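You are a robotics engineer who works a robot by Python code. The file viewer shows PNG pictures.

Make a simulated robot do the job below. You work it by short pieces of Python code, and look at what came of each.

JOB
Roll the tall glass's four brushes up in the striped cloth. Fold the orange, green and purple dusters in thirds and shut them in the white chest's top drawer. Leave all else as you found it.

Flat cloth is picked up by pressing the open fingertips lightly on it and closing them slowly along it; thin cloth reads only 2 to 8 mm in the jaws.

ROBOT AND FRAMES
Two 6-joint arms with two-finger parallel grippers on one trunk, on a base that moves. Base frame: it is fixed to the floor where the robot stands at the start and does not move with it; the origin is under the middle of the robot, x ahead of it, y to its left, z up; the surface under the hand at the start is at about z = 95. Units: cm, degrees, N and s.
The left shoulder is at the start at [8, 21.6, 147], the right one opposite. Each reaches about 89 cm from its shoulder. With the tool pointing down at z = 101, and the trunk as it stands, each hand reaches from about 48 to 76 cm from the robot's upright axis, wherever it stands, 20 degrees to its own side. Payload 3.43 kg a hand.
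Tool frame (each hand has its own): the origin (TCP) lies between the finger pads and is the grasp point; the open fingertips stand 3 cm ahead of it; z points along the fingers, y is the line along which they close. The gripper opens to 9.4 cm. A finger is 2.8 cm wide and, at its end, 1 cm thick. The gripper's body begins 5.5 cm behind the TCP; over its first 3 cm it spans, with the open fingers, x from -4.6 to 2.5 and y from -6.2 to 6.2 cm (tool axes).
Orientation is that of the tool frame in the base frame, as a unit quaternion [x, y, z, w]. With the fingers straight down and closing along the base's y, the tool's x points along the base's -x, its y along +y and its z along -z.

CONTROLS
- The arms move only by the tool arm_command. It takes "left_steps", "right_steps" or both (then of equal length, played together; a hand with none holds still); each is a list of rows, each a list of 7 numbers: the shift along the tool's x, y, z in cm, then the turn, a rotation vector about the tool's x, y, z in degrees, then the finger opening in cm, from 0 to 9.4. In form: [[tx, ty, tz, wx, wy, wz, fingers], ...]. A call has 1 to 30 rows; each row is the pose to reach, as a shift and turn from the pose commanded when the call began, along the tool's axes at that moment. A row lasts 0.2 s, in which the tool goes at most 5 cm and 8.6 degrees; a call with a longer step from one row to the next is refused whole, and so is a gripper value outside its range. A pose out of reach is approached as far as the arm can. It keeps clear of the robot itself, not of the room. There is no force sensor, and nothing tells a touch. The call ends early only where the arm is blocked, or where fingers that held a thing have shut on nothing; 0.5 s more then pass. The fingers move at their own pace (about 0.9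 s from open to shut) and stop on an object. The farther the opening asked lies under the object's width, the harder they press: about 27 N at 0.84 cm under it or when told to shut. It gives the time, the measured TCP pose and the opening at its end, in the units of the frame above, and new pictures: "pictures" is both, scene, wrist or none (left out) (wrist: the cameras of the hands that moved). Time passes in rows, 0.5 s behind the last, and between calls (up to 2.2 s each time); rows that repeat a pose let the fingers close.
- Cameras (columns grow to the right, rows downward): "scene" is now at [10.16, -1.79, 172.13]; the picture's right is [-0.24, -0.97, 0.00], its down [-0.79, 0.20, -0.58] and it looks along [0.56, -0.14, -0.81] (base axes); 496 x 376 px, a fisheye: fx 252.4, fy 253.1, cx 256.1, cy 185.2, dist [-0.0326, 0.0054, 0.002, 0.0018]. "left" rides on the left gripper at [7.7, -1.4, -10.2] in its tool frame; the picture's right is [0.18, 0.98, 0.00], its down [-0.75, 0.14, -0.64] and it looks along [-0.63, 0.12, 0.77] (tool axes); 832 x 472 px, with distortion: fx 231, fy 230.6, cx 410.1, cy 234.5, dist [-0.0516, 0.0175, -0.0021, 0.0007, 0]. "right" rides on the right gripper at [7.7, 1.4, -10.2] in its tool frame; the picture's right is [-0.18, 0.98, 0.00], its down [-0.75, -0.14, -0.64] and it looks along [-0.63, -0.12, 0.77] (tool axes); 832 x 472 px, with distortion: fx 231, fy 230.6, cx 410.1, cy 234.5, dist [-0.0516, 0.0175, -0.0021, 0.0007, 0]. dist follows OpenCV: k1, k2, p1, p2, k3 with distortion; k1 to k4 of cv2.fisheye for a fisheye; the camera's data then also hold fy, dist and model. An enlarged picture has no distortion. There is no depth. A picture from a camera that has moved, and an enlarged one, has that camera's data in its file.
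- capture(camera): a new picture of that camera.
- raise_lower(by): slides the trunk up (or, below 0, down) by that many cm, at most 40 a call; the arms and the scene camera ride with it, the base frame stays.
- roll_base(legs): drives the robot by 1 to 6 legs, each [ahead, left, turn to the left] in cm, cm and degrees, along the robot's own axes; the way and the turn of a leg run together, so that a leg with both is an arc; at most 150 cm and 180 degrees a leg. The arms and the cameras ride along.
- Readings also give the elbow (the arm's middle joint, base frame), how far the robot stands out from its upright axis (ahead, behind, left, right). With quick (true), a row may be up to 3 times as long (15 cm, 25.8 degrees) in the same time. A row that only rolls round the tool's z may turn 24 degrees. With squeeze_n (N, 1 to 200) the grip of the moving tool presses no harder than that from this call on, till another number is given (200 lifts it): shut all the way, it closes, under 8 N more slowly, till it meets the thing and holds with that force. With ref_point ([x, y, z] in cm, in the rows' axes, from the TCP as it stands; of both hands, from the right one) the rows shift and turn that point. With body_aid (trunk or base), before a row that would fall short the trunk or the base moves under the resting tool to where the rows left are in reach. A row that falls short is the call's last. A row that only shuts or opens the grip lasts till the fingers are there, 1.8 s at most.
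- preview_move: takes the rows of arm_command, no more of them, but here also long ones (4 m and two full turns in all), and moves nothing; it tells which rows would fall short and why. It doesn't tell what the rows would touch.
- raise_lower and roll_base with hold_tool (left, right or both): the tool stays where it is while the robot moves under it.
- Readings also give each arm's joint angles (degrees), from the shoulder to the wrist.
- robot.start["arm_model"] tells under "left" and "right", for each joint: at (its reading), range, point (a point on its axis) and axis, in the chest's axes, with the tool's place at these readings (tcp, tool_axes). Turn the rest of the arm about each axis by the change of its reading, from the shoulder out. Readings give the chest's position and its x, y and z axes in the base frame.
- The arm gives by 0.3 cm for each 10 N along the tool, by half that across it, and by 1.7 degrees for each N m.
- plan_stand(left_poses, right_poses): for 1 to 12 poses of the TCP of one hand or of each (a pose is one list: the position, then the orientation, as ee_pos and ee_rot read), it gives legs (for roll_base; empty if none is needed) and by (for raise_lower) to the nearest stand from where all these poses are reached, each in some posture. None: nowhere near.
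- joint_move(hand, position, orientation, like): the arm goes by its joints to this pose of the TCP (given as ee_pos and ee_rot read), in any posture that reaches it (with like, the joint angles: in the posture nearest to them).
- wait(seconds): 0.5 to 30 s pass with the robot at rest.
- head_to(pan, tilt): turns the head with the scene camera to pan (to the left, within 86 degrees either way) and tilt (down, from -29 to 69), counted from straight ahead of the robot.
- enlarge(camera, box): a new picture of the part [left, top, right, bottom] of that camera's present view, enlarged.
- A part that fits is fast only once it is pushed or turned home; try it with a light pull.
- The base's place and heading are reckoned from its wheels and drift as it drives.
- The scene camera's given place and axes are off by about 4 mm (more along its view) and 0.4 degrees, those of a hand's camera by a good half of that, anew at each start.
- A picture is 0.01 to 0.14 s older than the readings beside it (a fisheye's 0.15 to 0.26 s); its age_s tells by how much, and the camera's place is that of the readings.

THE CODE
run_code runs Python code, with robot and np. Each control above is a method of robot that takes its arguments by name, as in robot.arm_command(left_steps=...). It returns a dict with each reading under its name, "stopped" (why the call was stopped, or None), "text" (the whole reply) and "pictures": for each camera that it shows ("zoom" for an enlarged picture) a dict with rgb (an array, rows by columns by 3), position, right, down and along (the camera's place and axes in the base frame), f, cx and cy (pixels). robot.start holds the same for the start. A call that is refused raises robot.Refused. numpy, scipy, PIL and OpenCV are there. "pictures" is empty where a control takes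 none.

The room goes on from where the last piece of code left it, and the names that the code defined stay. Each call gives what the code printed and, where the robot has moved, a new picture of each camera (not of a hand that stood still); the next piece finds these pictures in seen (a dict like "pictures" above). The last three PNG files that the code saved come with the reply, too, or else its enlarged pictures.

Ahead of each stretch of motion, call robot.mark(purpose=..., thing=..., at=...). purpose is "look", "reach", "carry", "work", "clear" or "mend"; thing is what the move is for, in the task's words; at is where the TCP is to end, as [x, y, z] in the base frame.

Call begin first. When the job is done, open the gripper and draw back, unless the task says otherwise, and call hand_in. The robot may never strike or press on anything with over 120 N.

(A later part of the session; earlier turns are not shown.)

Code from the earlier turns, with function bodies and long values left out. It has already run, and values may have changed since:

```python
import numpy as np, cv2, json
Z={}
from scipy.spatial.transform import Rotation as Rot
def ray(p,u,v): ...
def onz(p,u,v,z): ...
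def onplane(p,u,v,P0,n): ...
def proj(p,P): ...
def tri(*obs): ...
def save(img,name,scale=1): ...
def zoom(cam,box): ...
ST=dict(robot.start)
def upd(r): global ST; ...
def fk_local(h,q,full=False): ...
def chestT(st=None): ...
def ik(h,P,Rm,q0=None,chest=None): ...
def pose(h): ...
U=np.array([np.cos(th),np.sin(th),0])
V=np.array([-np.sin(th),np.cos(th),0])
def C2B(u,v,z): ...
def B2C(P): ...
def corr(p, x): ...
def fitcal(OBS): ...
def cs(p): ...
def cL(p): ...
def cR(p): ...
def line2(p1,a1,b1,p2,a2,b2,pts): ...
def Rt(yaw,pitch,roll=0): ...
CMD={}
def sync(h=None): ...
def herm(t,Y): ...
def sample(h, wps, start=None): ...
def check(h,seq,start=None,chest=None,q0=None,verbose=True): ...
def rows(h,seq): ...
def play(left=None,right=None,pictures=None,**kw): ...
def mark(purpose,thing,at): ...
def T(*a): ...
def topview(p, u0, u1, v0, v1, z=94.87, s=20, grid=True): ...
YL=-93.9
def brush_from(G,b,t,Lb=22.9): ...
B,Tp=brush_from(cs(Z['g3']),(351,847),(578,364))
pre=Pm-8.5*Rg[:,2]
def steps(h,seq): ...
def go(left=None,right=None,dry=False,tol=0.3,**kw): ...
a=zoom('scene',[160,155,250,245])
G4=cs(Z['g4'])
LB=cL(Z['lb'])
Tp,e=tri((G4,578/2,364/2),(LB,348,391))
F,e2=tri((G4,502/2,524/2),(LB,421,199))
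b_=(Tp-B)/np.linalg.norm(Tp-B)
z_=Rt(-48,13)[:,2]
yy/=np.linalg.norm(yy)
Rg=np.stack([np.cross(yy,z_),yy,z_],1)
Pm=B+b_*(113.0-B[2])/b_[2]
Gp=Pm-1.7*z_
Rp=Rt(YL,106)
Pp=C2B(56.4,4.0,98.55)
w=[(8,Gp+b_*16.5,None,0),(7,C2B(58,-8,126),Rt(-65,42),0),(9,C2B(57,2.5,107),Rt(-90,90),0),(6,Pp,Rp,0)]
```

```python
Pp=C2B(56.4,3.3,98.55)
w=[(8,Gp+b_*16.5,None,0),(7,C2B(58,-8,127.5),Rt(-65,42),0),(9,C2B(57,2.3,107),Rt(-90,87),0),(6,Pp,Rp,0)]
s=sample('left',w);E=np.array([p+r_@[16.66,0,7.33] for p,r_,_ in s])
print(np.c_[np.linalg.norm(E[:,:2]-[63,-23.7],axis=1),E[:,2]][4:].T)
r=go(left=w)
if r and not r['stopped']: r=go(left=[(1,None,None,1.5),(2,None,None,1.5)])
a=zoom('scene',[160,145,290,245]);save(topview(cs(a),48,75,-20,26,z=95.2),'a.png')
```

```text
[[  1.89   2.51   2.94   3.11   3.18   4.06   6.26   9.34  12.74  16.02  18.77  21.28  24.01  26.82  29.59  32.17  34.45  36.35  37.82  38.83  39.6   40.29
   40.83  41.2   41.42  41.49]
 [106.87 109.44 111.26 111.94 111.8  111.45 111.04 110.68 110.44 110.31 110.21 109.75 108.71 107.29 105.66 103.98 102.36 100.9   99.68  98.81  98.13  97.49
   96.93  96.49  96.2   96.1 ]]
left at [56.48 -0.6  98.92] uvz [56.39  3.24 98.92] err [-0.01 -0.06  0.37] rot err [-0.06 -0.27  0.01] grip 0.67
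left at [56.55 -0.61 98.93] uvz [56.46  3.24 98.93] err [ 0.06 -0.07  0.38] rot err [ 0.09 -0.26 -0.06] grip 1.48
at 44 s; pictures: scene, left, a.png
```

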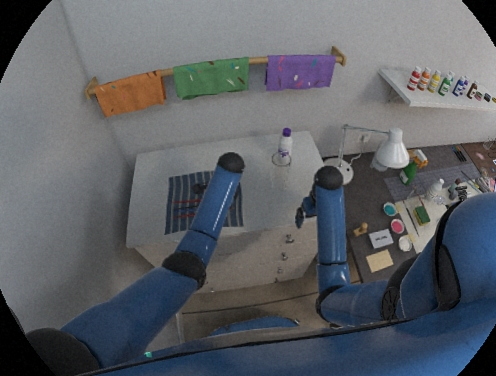

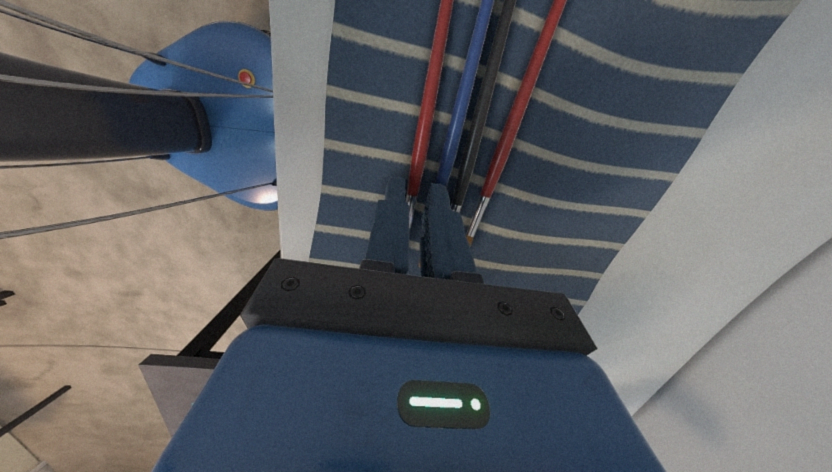

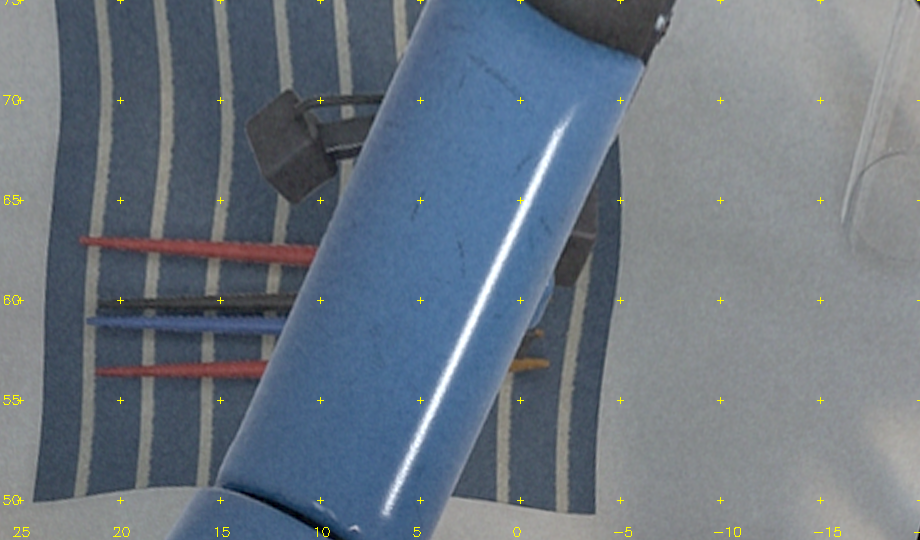

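```python
YR=86.1
RL=Rt(YL,86);RR=Rt(YR,86)
def tipP(u,v,ztip,R): return C2B(u,v,ztip)-3*R[:,2]
vl,vr=16.5,2.8
mark('reach','four brushes',tipP(59.7,vl,95.4,RL))
wl=[(3,C2B(56.5,3.6,102.0),None,1.6),(7,tipP(59.7,vl,99,RL),RL,8.4),(9,tipP(59.7,vl,98,RL),RL,8.4),(4,tipP(59.7,vl,95.4,RL),None,8.4)]
wr=[(4,C2B(47,-24,102),Rt(12,84),9.4),(8,C2B(54,-7,103),Rt(68,84),8.6),(7,tipP(59.6,vr,98,RR),RR,8.4),(4,tipP(59.6,vr,95.4,RR),None,8.4)]
go(left=wl,right=wr,dry=True)
r=go(left=wl,right=wr)
```

```text
left n 24 step 2.7 cm 4.1 deg, ik err 0.00, joint step 4 
   qmin [ -30.   30.    0.   62.  -15. -107.  -85.] qmax [ -8.  35.   0.  75.   4. -99. -67.] end [ -8.  30.   0.  69.   4. -99. -85.] 
   elbow end [ 29.  19. 118.] min z elbow/wrist 118.0 119.0
right n 24 step 2.6 cm 8.3 deg, ik err 0.00, joint step 5 
   qmin [ -20.    3.    0.   64.    0. -113.  -66.] qmax [ 13.  33.   0. 114.   5. -95. -14.] end [-20.  33.   0.  64.   4. -95. -66.] 
   elbow end [ 29. -14. 119.] min z elbow/wrist 111.0 119.0
left at [60.7  12.64 98.39] uvz [59.7  16.74 98.39] err [ 0.    0.03 -0.  ] rot err [ 0.03  0.1  -0.08] grip 8.36
right at [59.6  -1.4  98.34] uvz [59.56  2.66 98.34] err [-0.04  0.07 -0.05] rot err [0.06 0.29 0.1 ] grip 8.4
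at 49 s; pictures: scene, right, left
```

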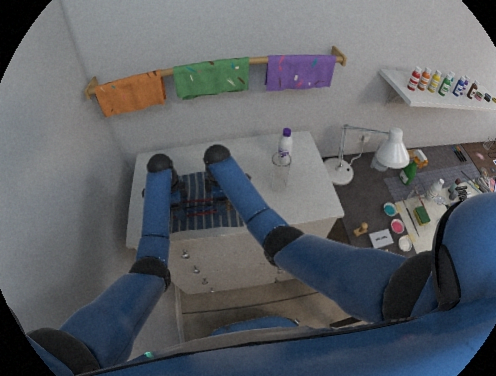

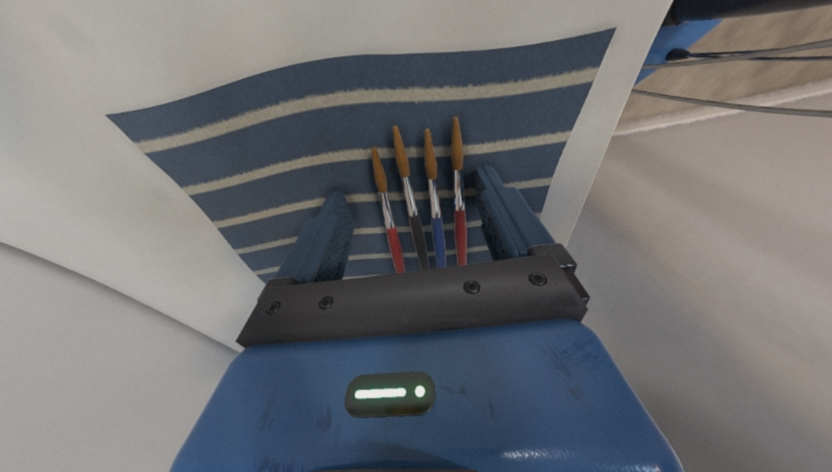

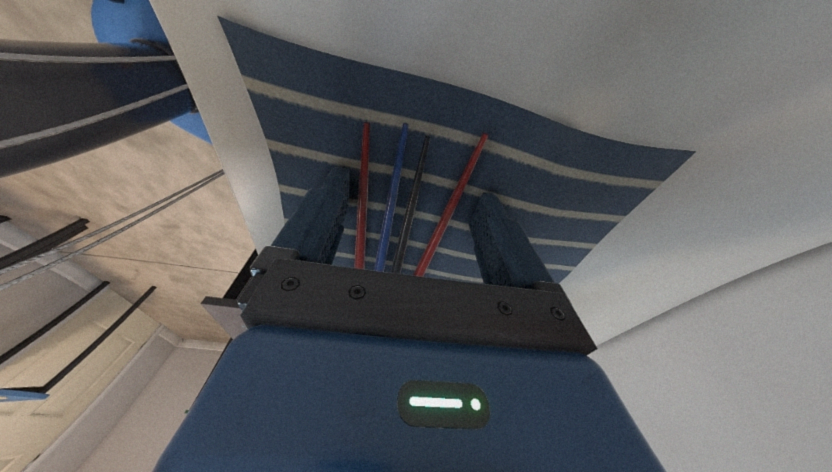

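```python
mark('work','four brushes',tipP(58.3,vl,95.27,RL))
wl=[(1,tipP(59.7,vl,95.27,RL),None,8.4),(9,tipP(58.3,vl,95.27,RL),None,3.0),(2,None,None,3.0)]
wr=[(1,tipP(59.6,vr,95.33,RR),None,8.4),(9,tipP(58.3,vr,95.33,RR),None,3.3),(2,None,None,3.3)]
r=go(left=wl,right=wr)
a=zoom('scene',[160,155,250,245]);save(a['rgb'],'a.png',2)
```

```text
left at [59.29 12.73 98.34] uvz [58.29 16.73 98.34] err [-0.01  0.02  0.08] rot err [-0.06  0.02 -0.16] grip 3.03
right at [58.29 -1.39 98.3 ] uvz [58.25  2.58 98.3 ] err [-0.05 -0.01 -0.02] rot err [-0.11 -0.19  0.16] grip 3.44
at 53 s; pictures: scene, right, left, a.png
```

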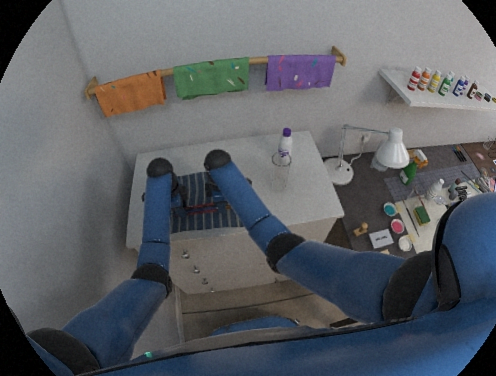

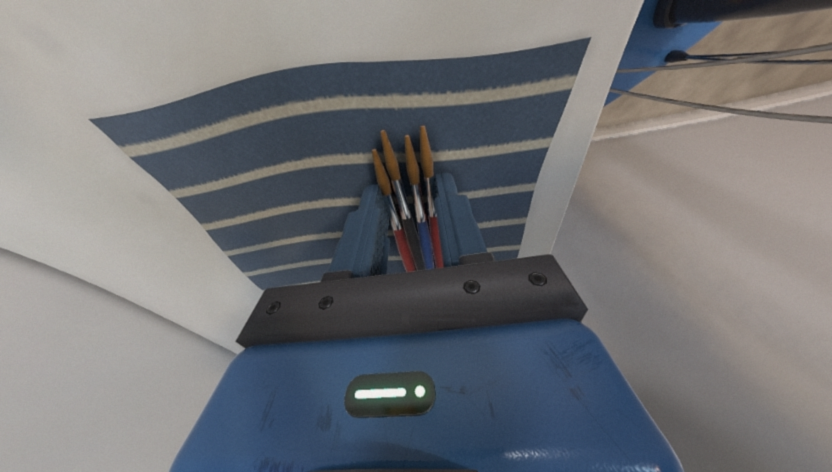

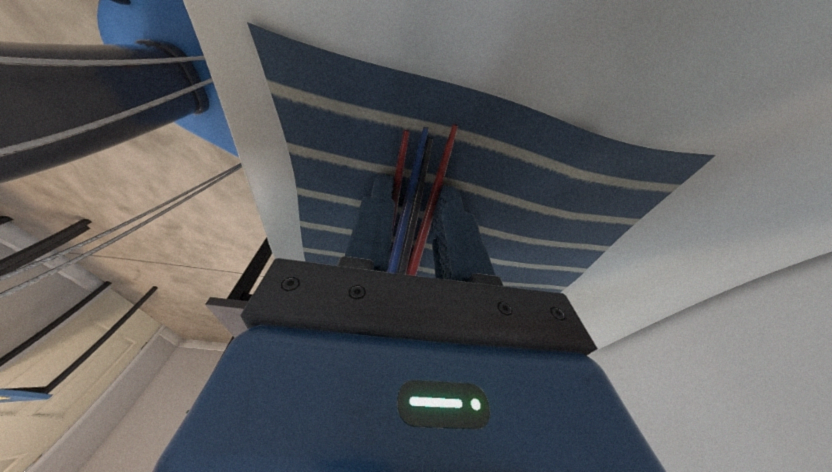

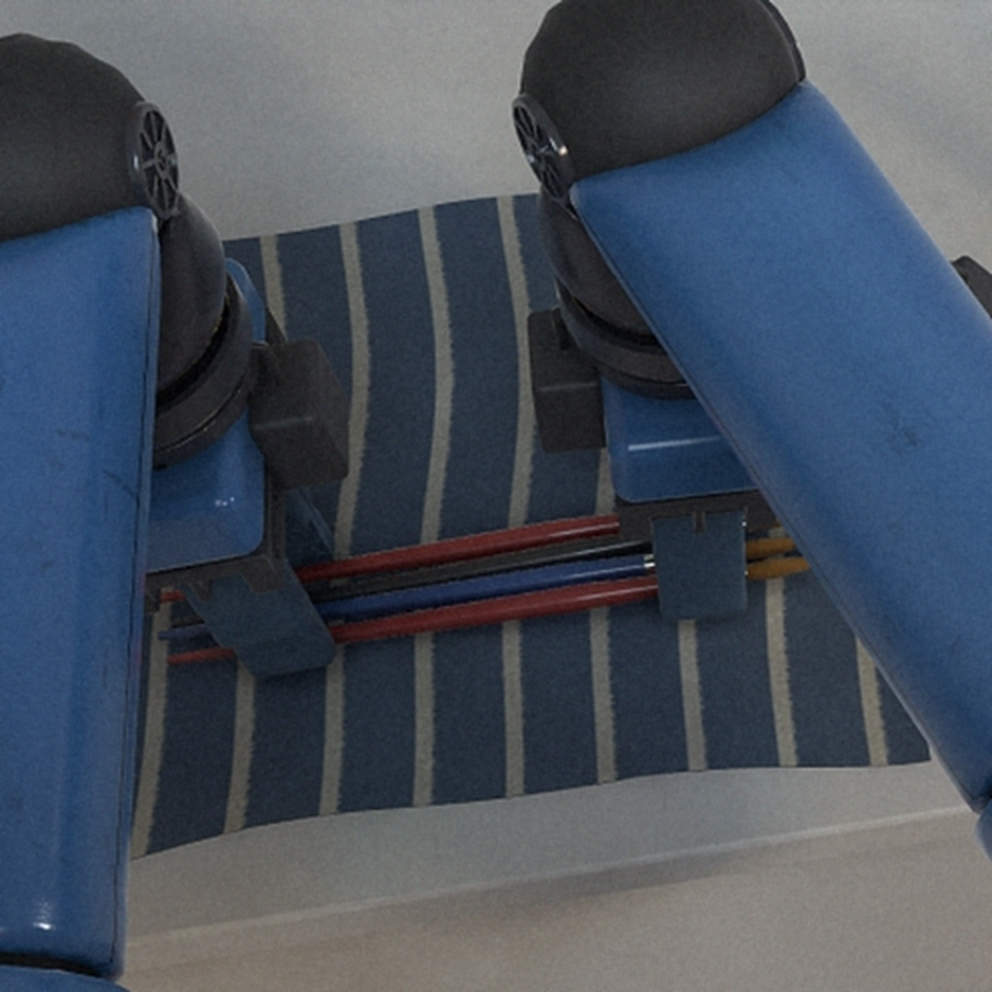

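```python
RL=Rt(YL,89);RR=Rt(YR,89);vl,vr=16.5,2.2
mark('reach','striped cloth',tipP(53.4,vl,95.1,RL))
wl=[(1,None,None,3.7),(3,tipP(58.0,vl,97.3,RL),RL,3.7),(4,tipP(53.6,vl,96.8,RL),None,3.7),(4,tipP(53.4,vl,95.08,RL),None,3.7)]
wr=[(1,None,None,3.8),(3,tipP(58.0,vr,97.3,RR),RR,3.8),(4,tipP(53.3,vr,96.8,RR),None,3.8),(4,tipP(53.1,vr,95.08,RR),None,3.8)]
r=go(left=wl,right=wr)
```

```text
left at [54.38 12.89 98.16] uvz [53.38 16.56 98.16] err [-0.02  0.01  0.08] rot err [ 0.03 -0.04 -0.07] grip 3.74
right at [53.1  -1.45 98.15] uvz [53.08  2.16 98.15] err [-0.02  0.02  0.07] rot err [-0.1   0.12  0.09] grip 3.85
at 56 s; pictures: scene, right, left
```

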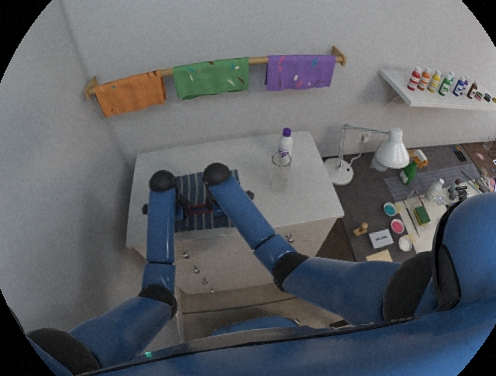

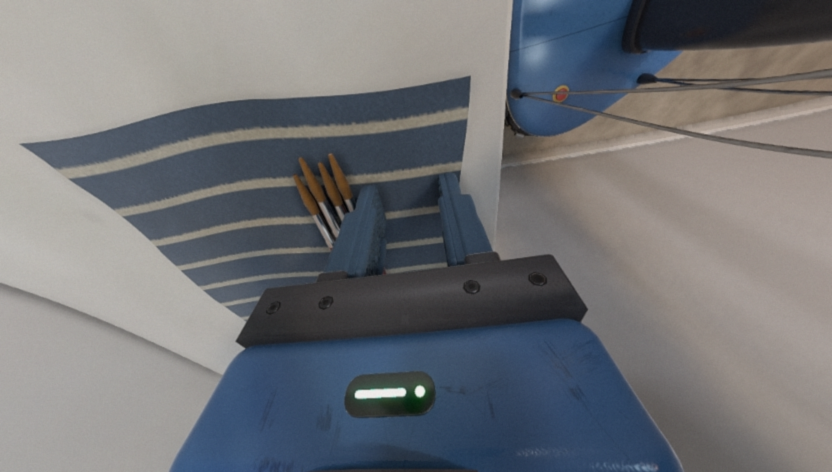

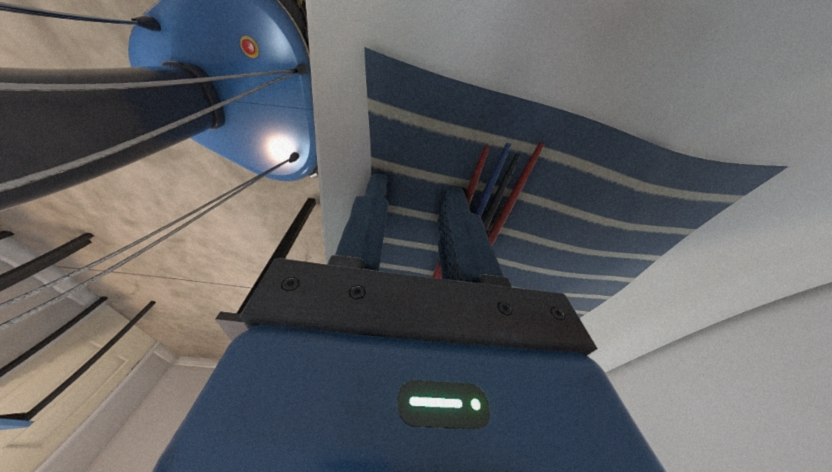

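```python
def pinch_seq(h,shift,g0,dz=0.0,rate=0.4):
    P,R,_=CMD[h];gs=list(np.arange(g0-rate,1.25,-rate))+[0.7,0,0,0]
    gs=[g0]+gs;out=[]
    for i,g_ in enumerate(gs):
        gl=gs[max(i-1,0)]   # the fingers lag
        out.append((P+shift*(g0-max(gl,0.3))/2+[0,0,dz],R,float(g_)))
    return out
mark('work','striped cloth',CMD['left'][0]+1.5*U)
r=play(left=pinch_seq('left',0.8*U,3.8,-0.08),right=pinch_seq('right',0.8*U,3.8,-0.08))
a=zoom('scene',[160,165,250,245]);save(a['rgb'],'a.png',2)
```

```text
left at [55.74 12.79 98.14] uvz [54.74 16.55 98.14] err [-0.06  0.    0.14] rot err [ 0.18 -0.2   0.01] grip 0.67
right at [54.42 -1.54 98.15] uvz [54.4   2.16 98.15] err [-0.1   0.02  0.15] rot err [-0.27  0.12  0.09] grip 0.78
at 59 s; pictures: scene, right, left, a.png
```

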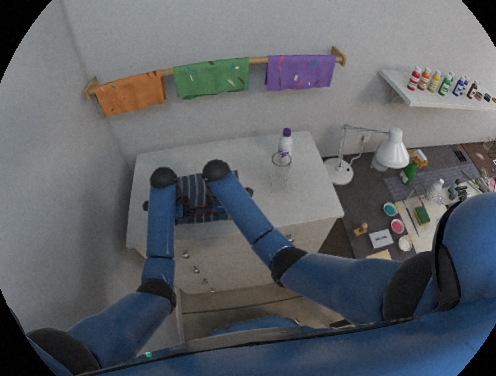

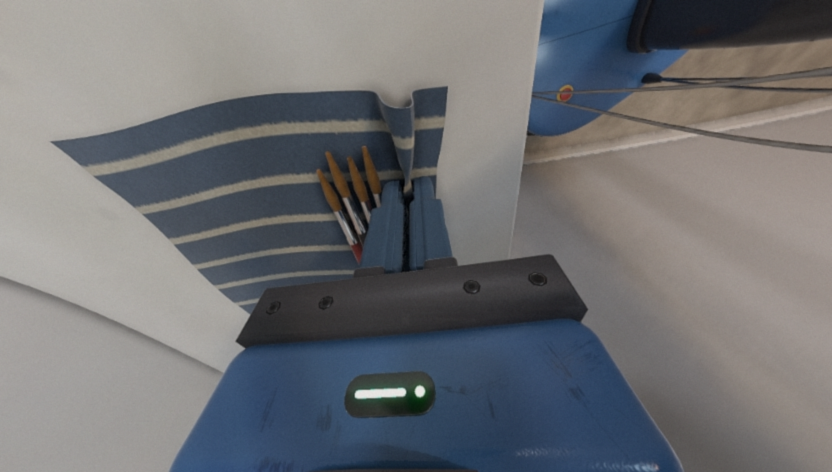

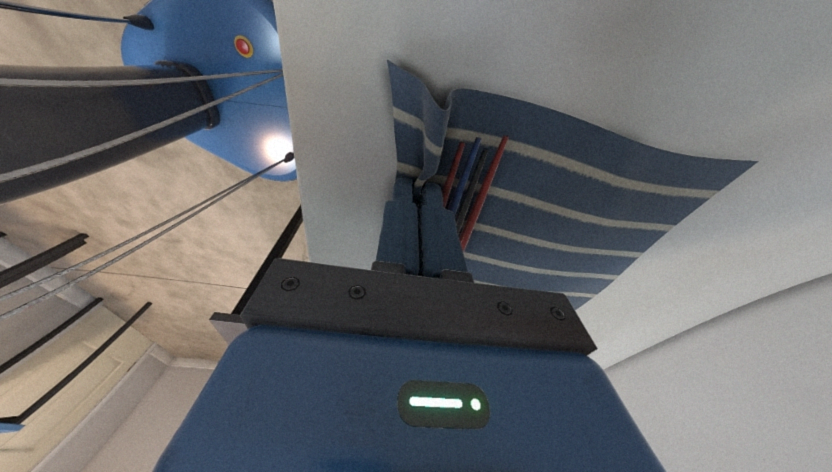

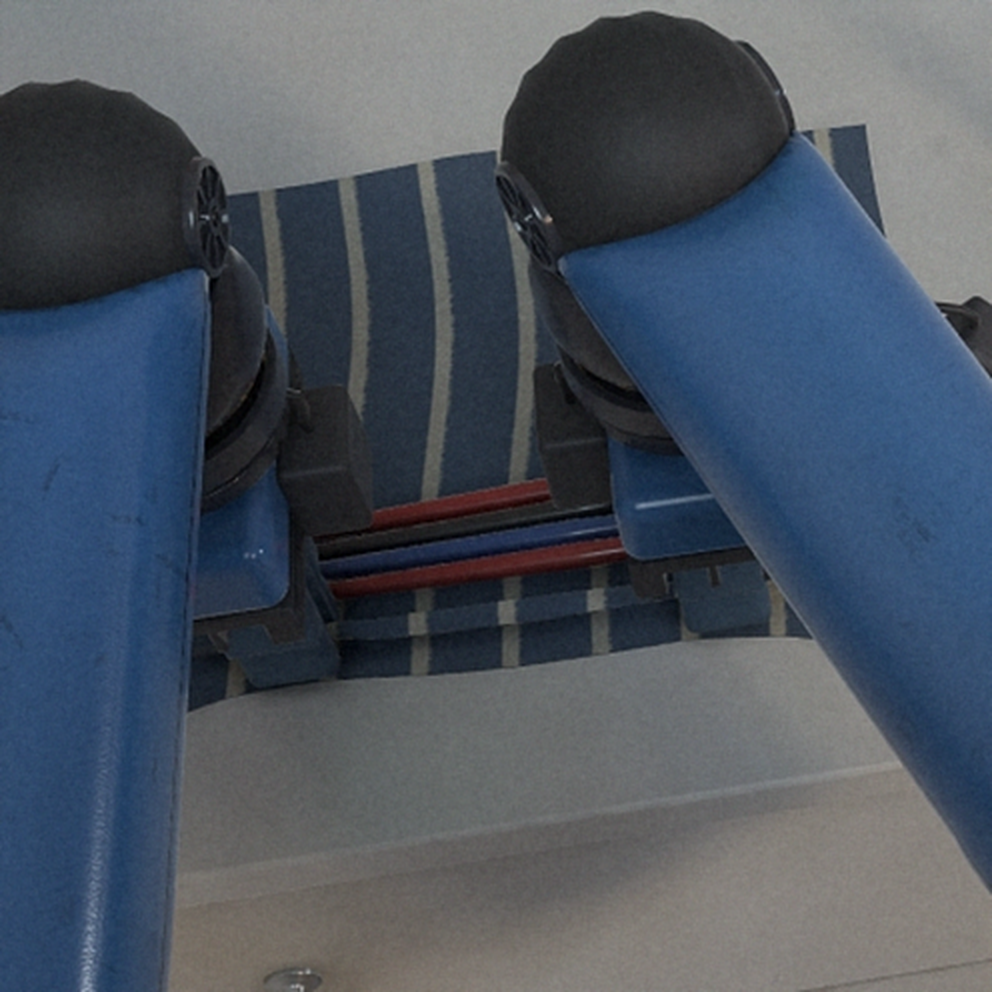

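```python
def both(wps,dul=0,dur=0,**kw):
    # wps: (rows,u,ztip,tilt,grip); tilt>0 leans the wrist away from the robot
    wl=[];wr=[]
    for n,u,z,t,g_ in wps:
        Rx=Rot.from_rotvec(V*np.radians(t)).as_matrix()
        wl.append((n,tipP(u+dul,vl,z,Rx@RL),Rx@RL,g_));wr.append((n,tipP(u+dur,vr,z,Rx@RR),Rx@RR,g_))
    return go(left=wl,right=wr,**kw)
def bright(p): return np.clip((p['rgb']/255.)**.6*280,0,255)
def look(box=[165,150,255,240],hb=[290,20,550,280]):
    a=zoom('scene',box);save(bright(a),'a.png',1.6)
    b=zoom('left',hb);c_=zoom('right',[hb[0]-20,hb[1],hb[2]-20,hb[3]]);save(bright(b),'b.png');save(bright(c_),'c.png')
    return a,b,c_
mark('work','striped cloth',tipP(59,vl,96.9,RL))
r=both([(4,55.4,96.7,0,0),(4,57.2,97.3,0,0),(4,59.0,96.9,0,0)],dul=0.1,dur=-0.1)
_=look()
```

```text
left at [60.11 12.49 99.88] uvz [59.12 16.55 99.88] err [ 0.02 -0.   -0.02] rot err [ 0.02 -0.2   0.01] grip 0.67
right at [58.91 -1.86 99.92] uvz [58.9   2.15 99.92] err [0.   0.   0.02] rot err [-0.27  0.12  0.09] grip 0.78
at 63 s; pictures: scene, right, left, a.png, b.png, c.png
```

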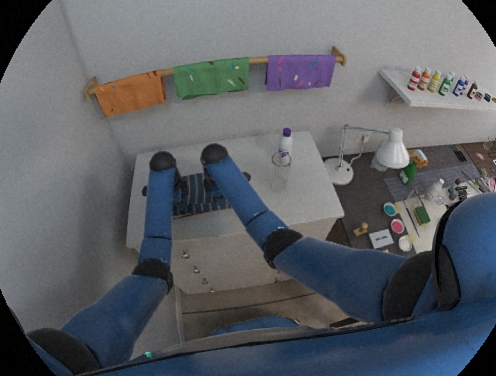

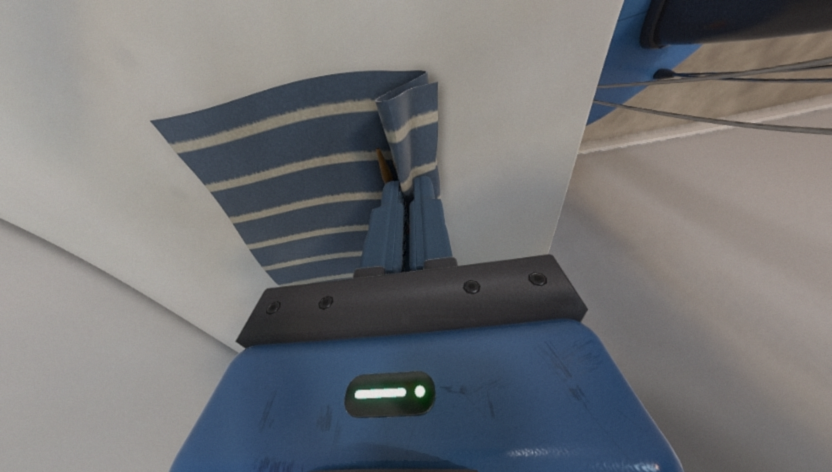

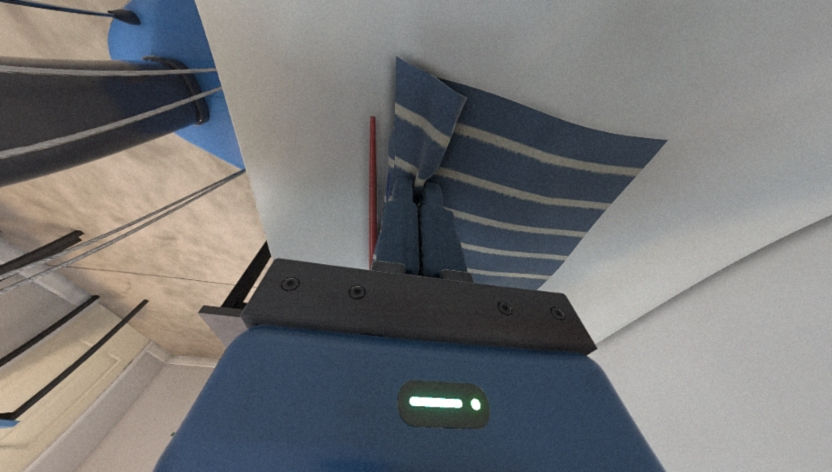

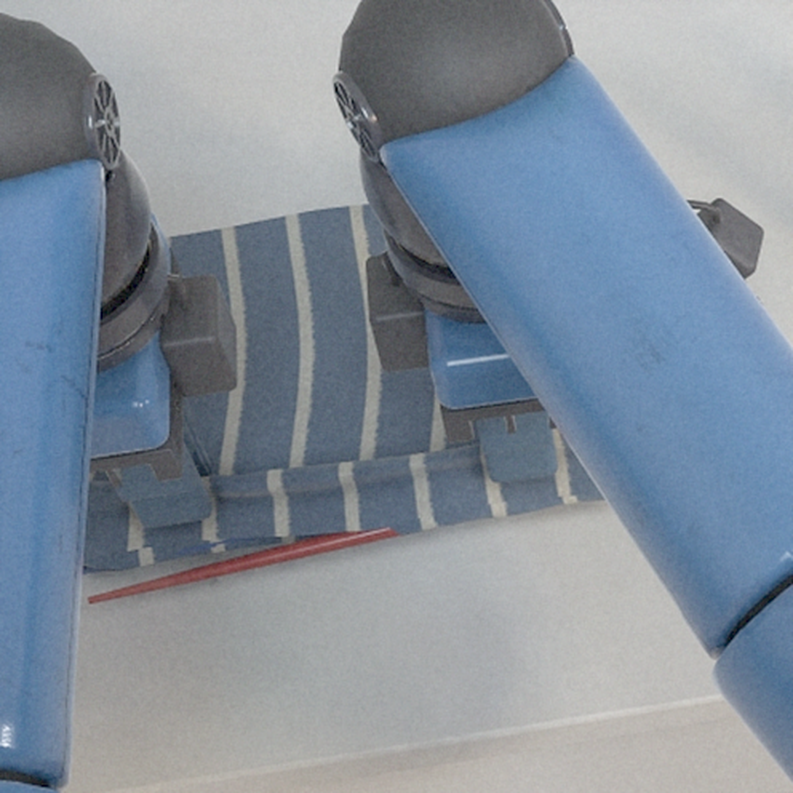

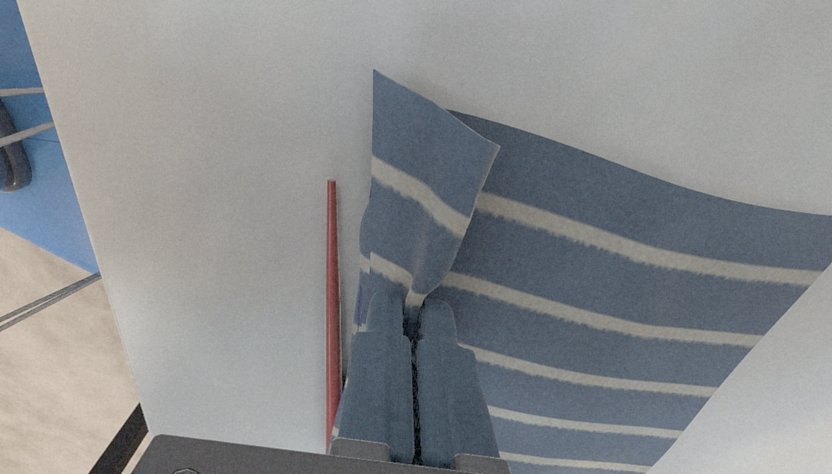

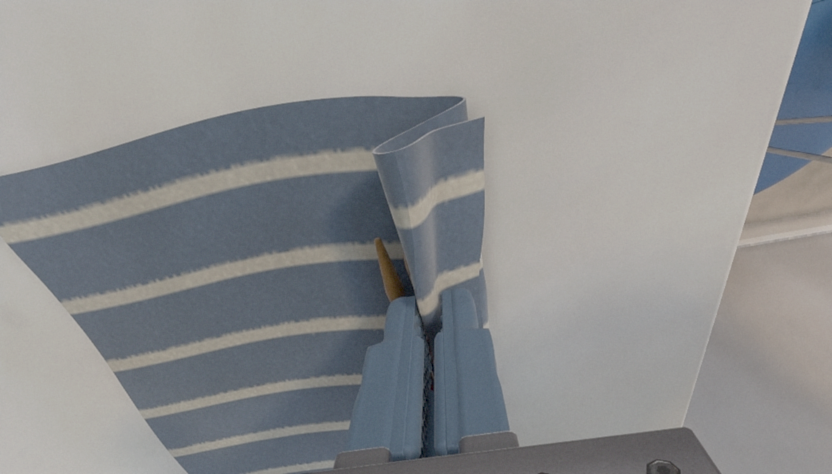

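```python
a=zoom('scene',[172,185,232,235]);save(bright(a),'a.png',2)
b=zoom('left',[340,130,450,280]);save(bright(b),'b.png')
c_=zoom('right',[350,130,470,280]);save(bright(c_),'c.png')
```

```text
at 66 s; pictures: a.png, b.png, c.png
```

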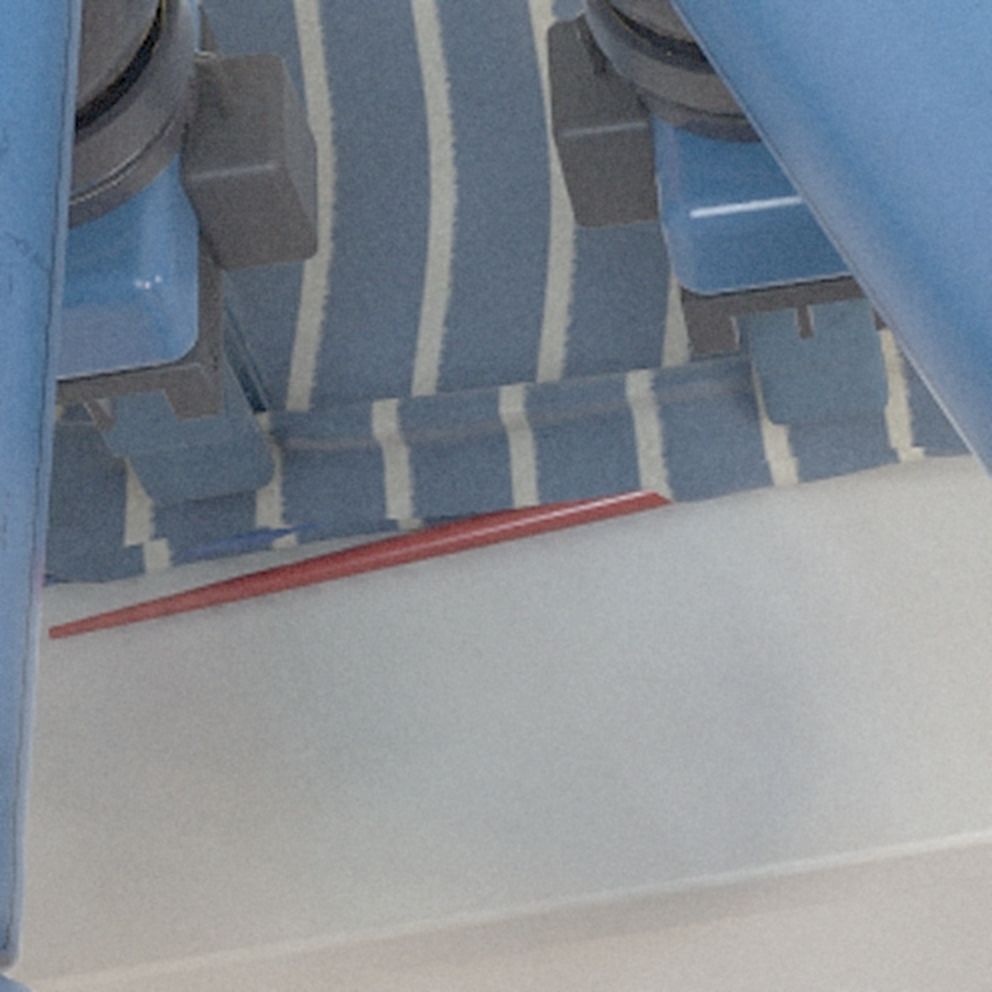

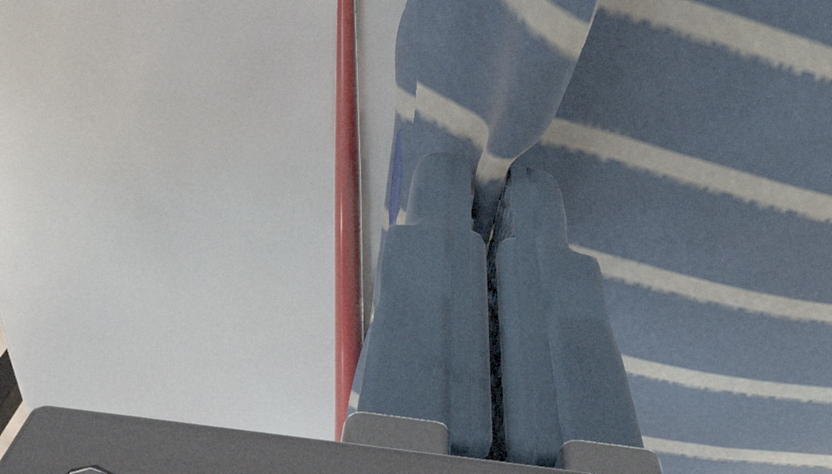

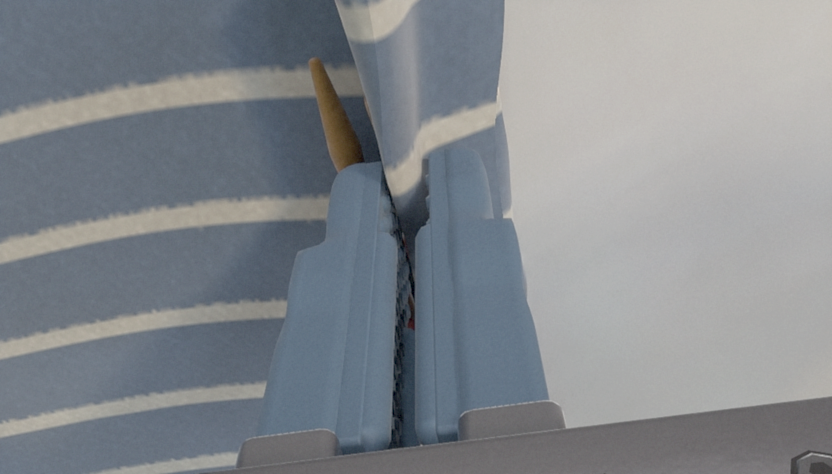

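```python
A=cs(a);Bc=cL(b);Cr=cR(c_)
for q in [(50,632),(300,575),(500,527),(640,500)]: print('red',B2C(onz(A,q[0]/2,q[1]/2,95.3)))
for q in [(60,585),(250,550),(700,497),(900,462)]: print('crease',B2C(onz(A,q[0]/2,q[1]/2,95.1)))
Lp=cL(robot.capture(camera='left')['pictures']['left']);Rp_=cR(robot.capture(camera='right')['pictures']['right'])
print('red end',T((A,25,316),(Lp,372,117)))
print('blue patch',T((A,240/2,542/2),(Bc,397,180)))
print('tip seen by right',B2C(onz(Cr,315,58,95.4)))
save(topview(Lp,52,80,5,28,z=95.05,s=25),'a.png');save(topview(Rp_,52,80,-8,15,z=95.05,s=25),'b.png')
b=zoom('right',[360,55,460,155]);save(bright(b),'c.png')
```

```text
red [55.83 21.03 95.3 ]
red [56.37 15.28 95.3 ]
red [56.88 10.58 95.3 ]
red [57.05  7.26 95.3 ]
crease [57.18 20.89 95.1 ]
crease [57.37 16.48 95.1 ]
crease [57.02  5.86 95.1 ]
crease [57.17  1.04 95.1 ]
red end (array([55.91, 20.75, 95.52]), [0.29, 0.29])
blue patch (array([57.45, 16.48, 95.7 ]), [0.2, 0.2])
tip seen by right [60.3  -0.82 95.4 ]
at 66 s; pictures: a.png, b.png, c.png
```

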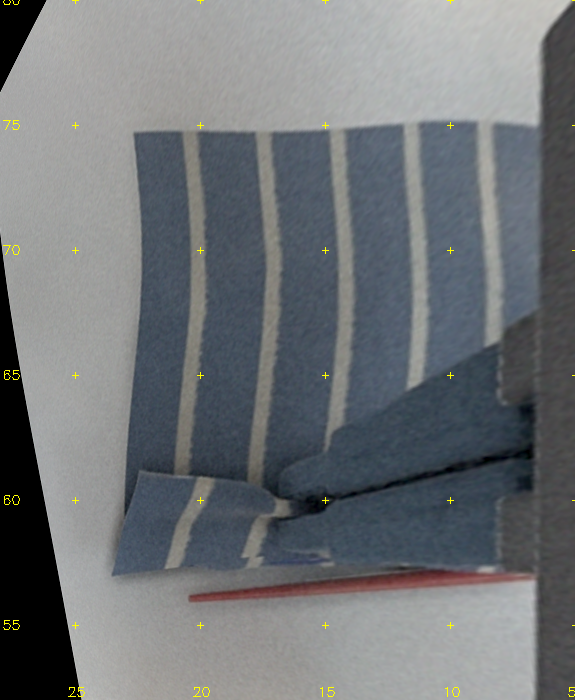

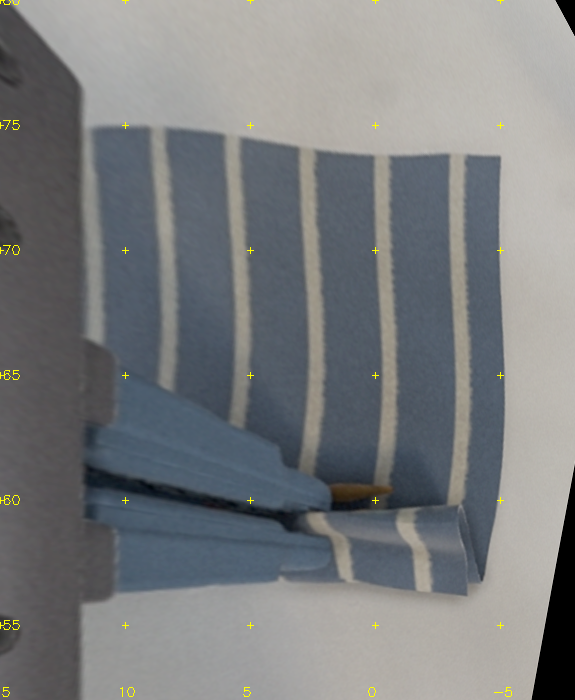

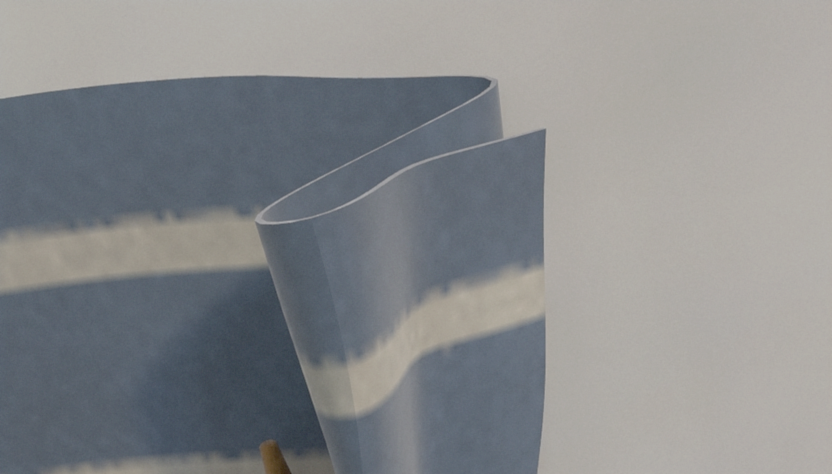

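```python
Pq=tipP(55.75,20.0,96.6,RL)
mark('mend','red brush',Pq)
r=go(left=[(2,None,None,2.2),(3,tipP(59.1,vl,99.6,RL),None,2.2),(4,tipP(55.6,19.8,99.2,RL),None,1.4),(3,Pq,None,1.4)])
_=look()
```

```text
left at [56.98 16.23 99.61] uvz [55.74 20.07 99.61] err [-0.    0.02  0.01] rot err [ 0.28  0.2  -0.07] grip 1.55
at 74 s; pictures: scene, left, a.png, b.png, c.png
```

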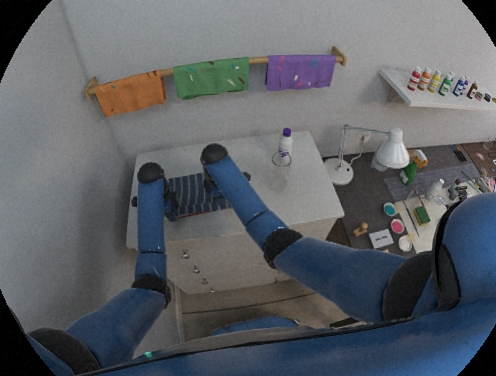

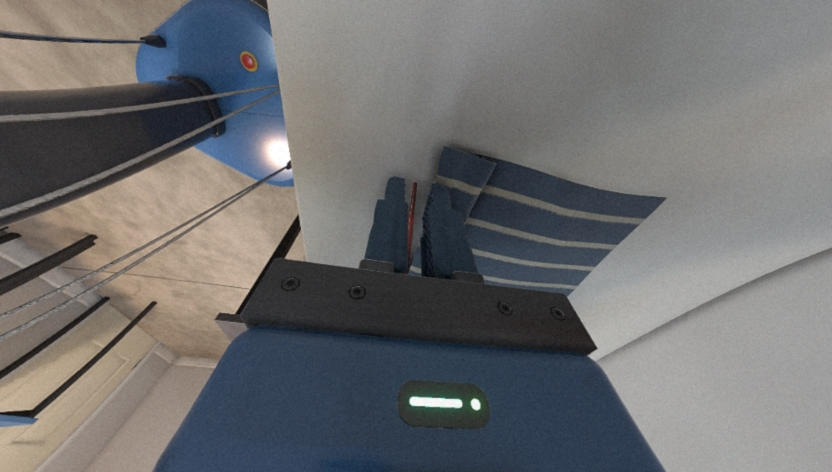

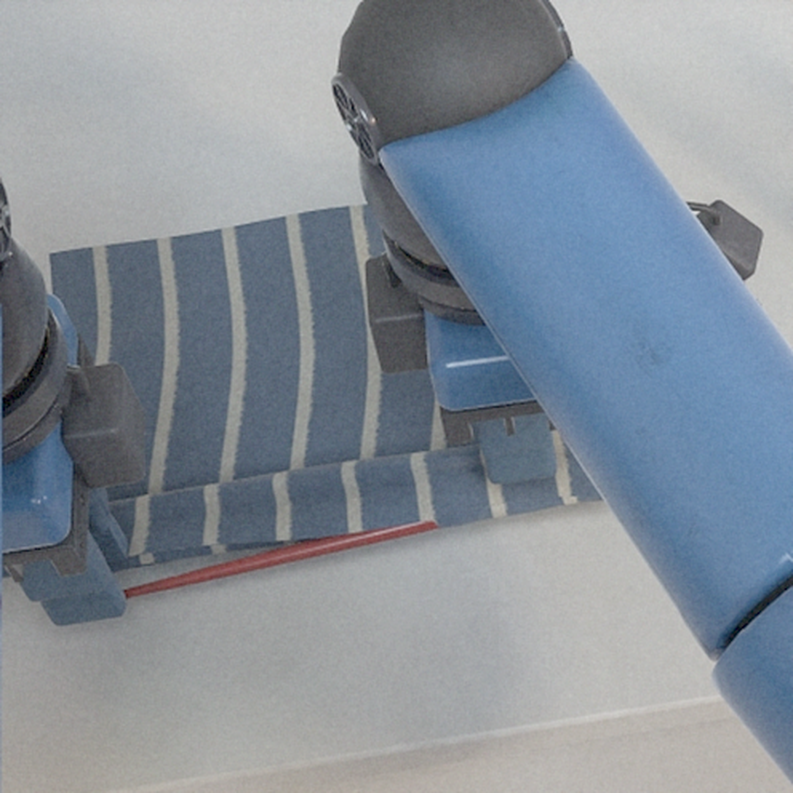

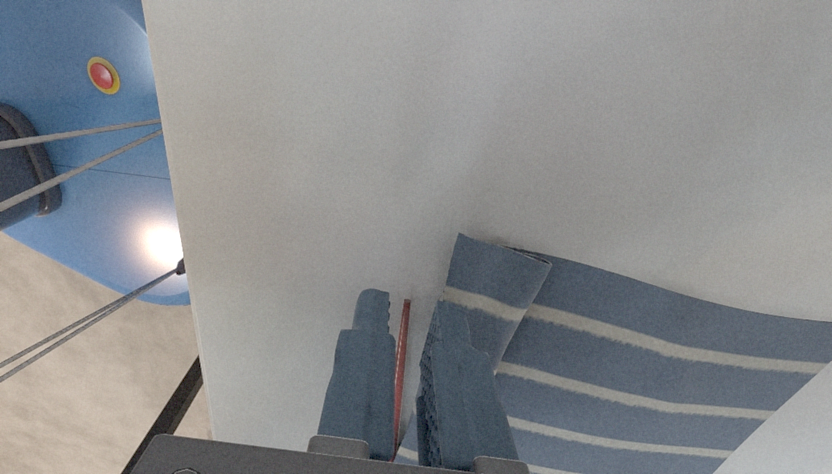

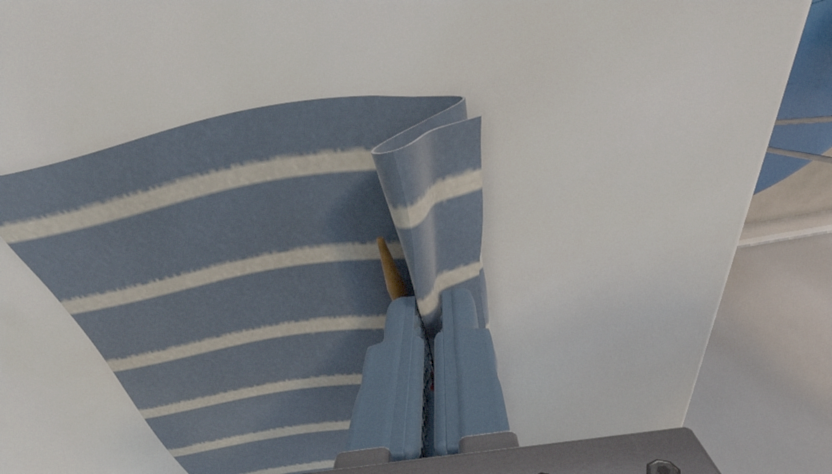

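```python
A,Bc,Cr=cs(_[0]),cL(_[1]),cR(_[2])
e1=B2C(onz(Bc,407,299,95.0));e2=B2C(onz(Bc,396,445,95.1));print(e1,e2,[B2C(onz(A,q[0]/1.6,q[1]/1.6,95.2)) for q in [(130,593),(290,555),(420,529)]])
Pq=tipP(55.8,19.7,95.06,RL)
r=go(left=[(3,Pq,None,1.4),(1,None,None,0),(2,None,None,0)])
```

```text
[56.   20.25 95.  ] [57.1  11.83 95.1 ] [array([55.94, 19.28, 95.2 ]), array([56.63, 12.66, 95.2 ]), array([56.97,  7.18, 95.2 ])]
left at [57.02 15.95 98.33] uvz [55.8  19.79 98.33] err [0.01 0.04 0.27] rot err [-0.3  -0.19  0.09] grip 0.0
at 76 s; pictures: scene, left
```

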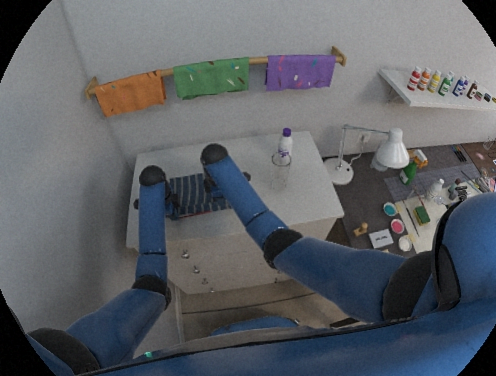

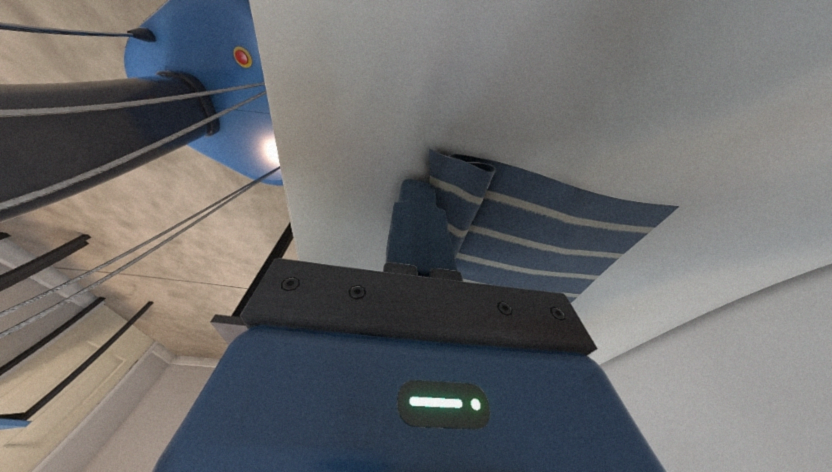

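```python
a=zoom('scene',[158,180,228,240]);save(bright(a),'a.png',2)
b=zoom('left',[360,120,520,280]);save(bright(b),'b.png')
```

```text
at 80 s; pictures: a.png, b.png
```

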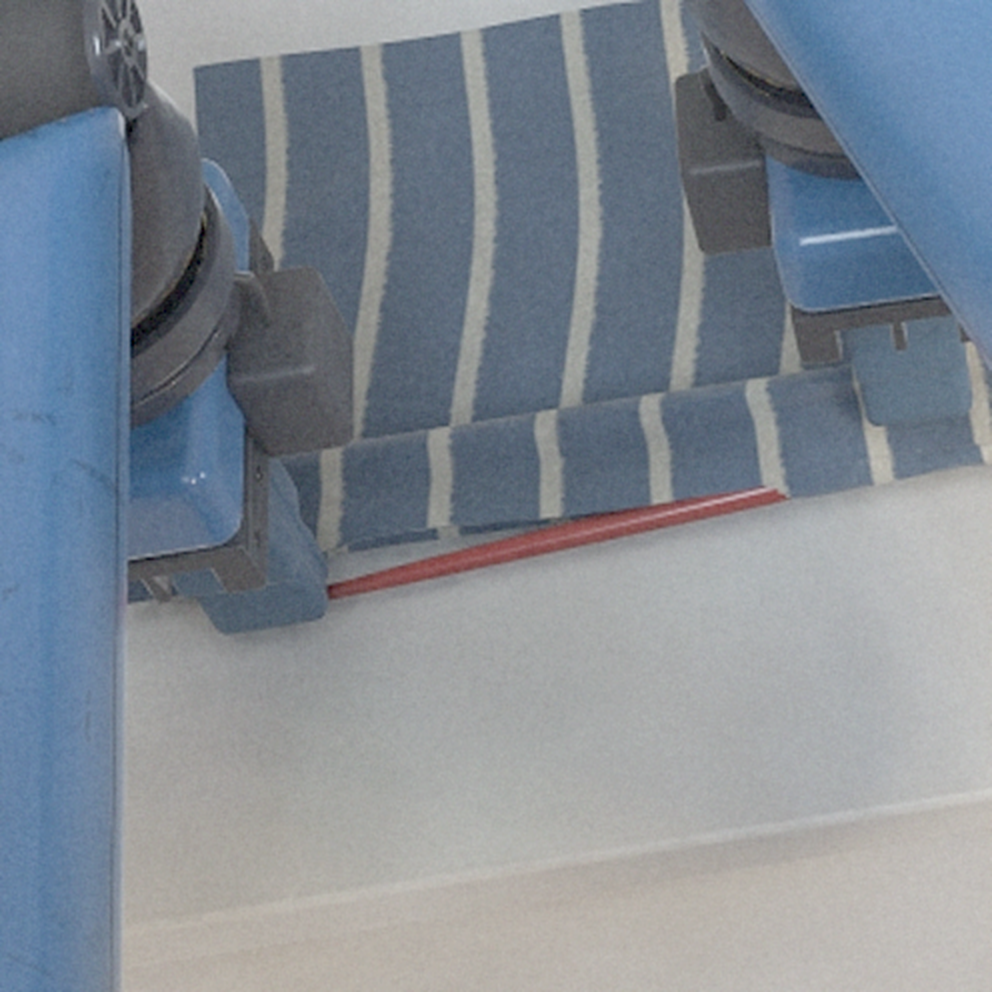

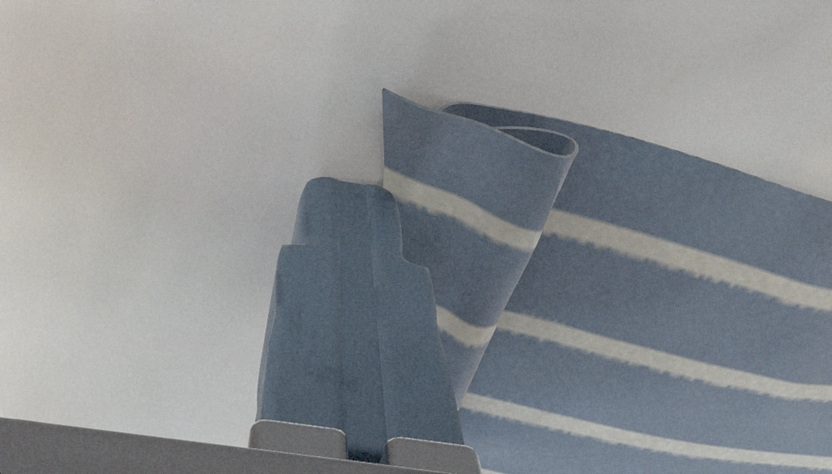

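```python
print(ST['t'], B2C(CMD['left'][0]))
Pq=tipP(55.2,26.7,95.17,RL)
mark('mend','red brush',Pq)
r=go(left=[(1,tipP(55.8,19.7,95.17,RL),None,0),(9,Pq,None,0)])
_=look(box=[150,150,250,245])
```

```text
76.0 [55.8  19.75 98.06]
left at [56.9  22.95 98.13] uvz [55.21 26.77 98.13] err [ 0.01  0.01 -0.04] rot err [-0.22 -0.11  0.09] grip 0.0
at 84 s; pictures: scene, left, a.png, b.png, c.png
```

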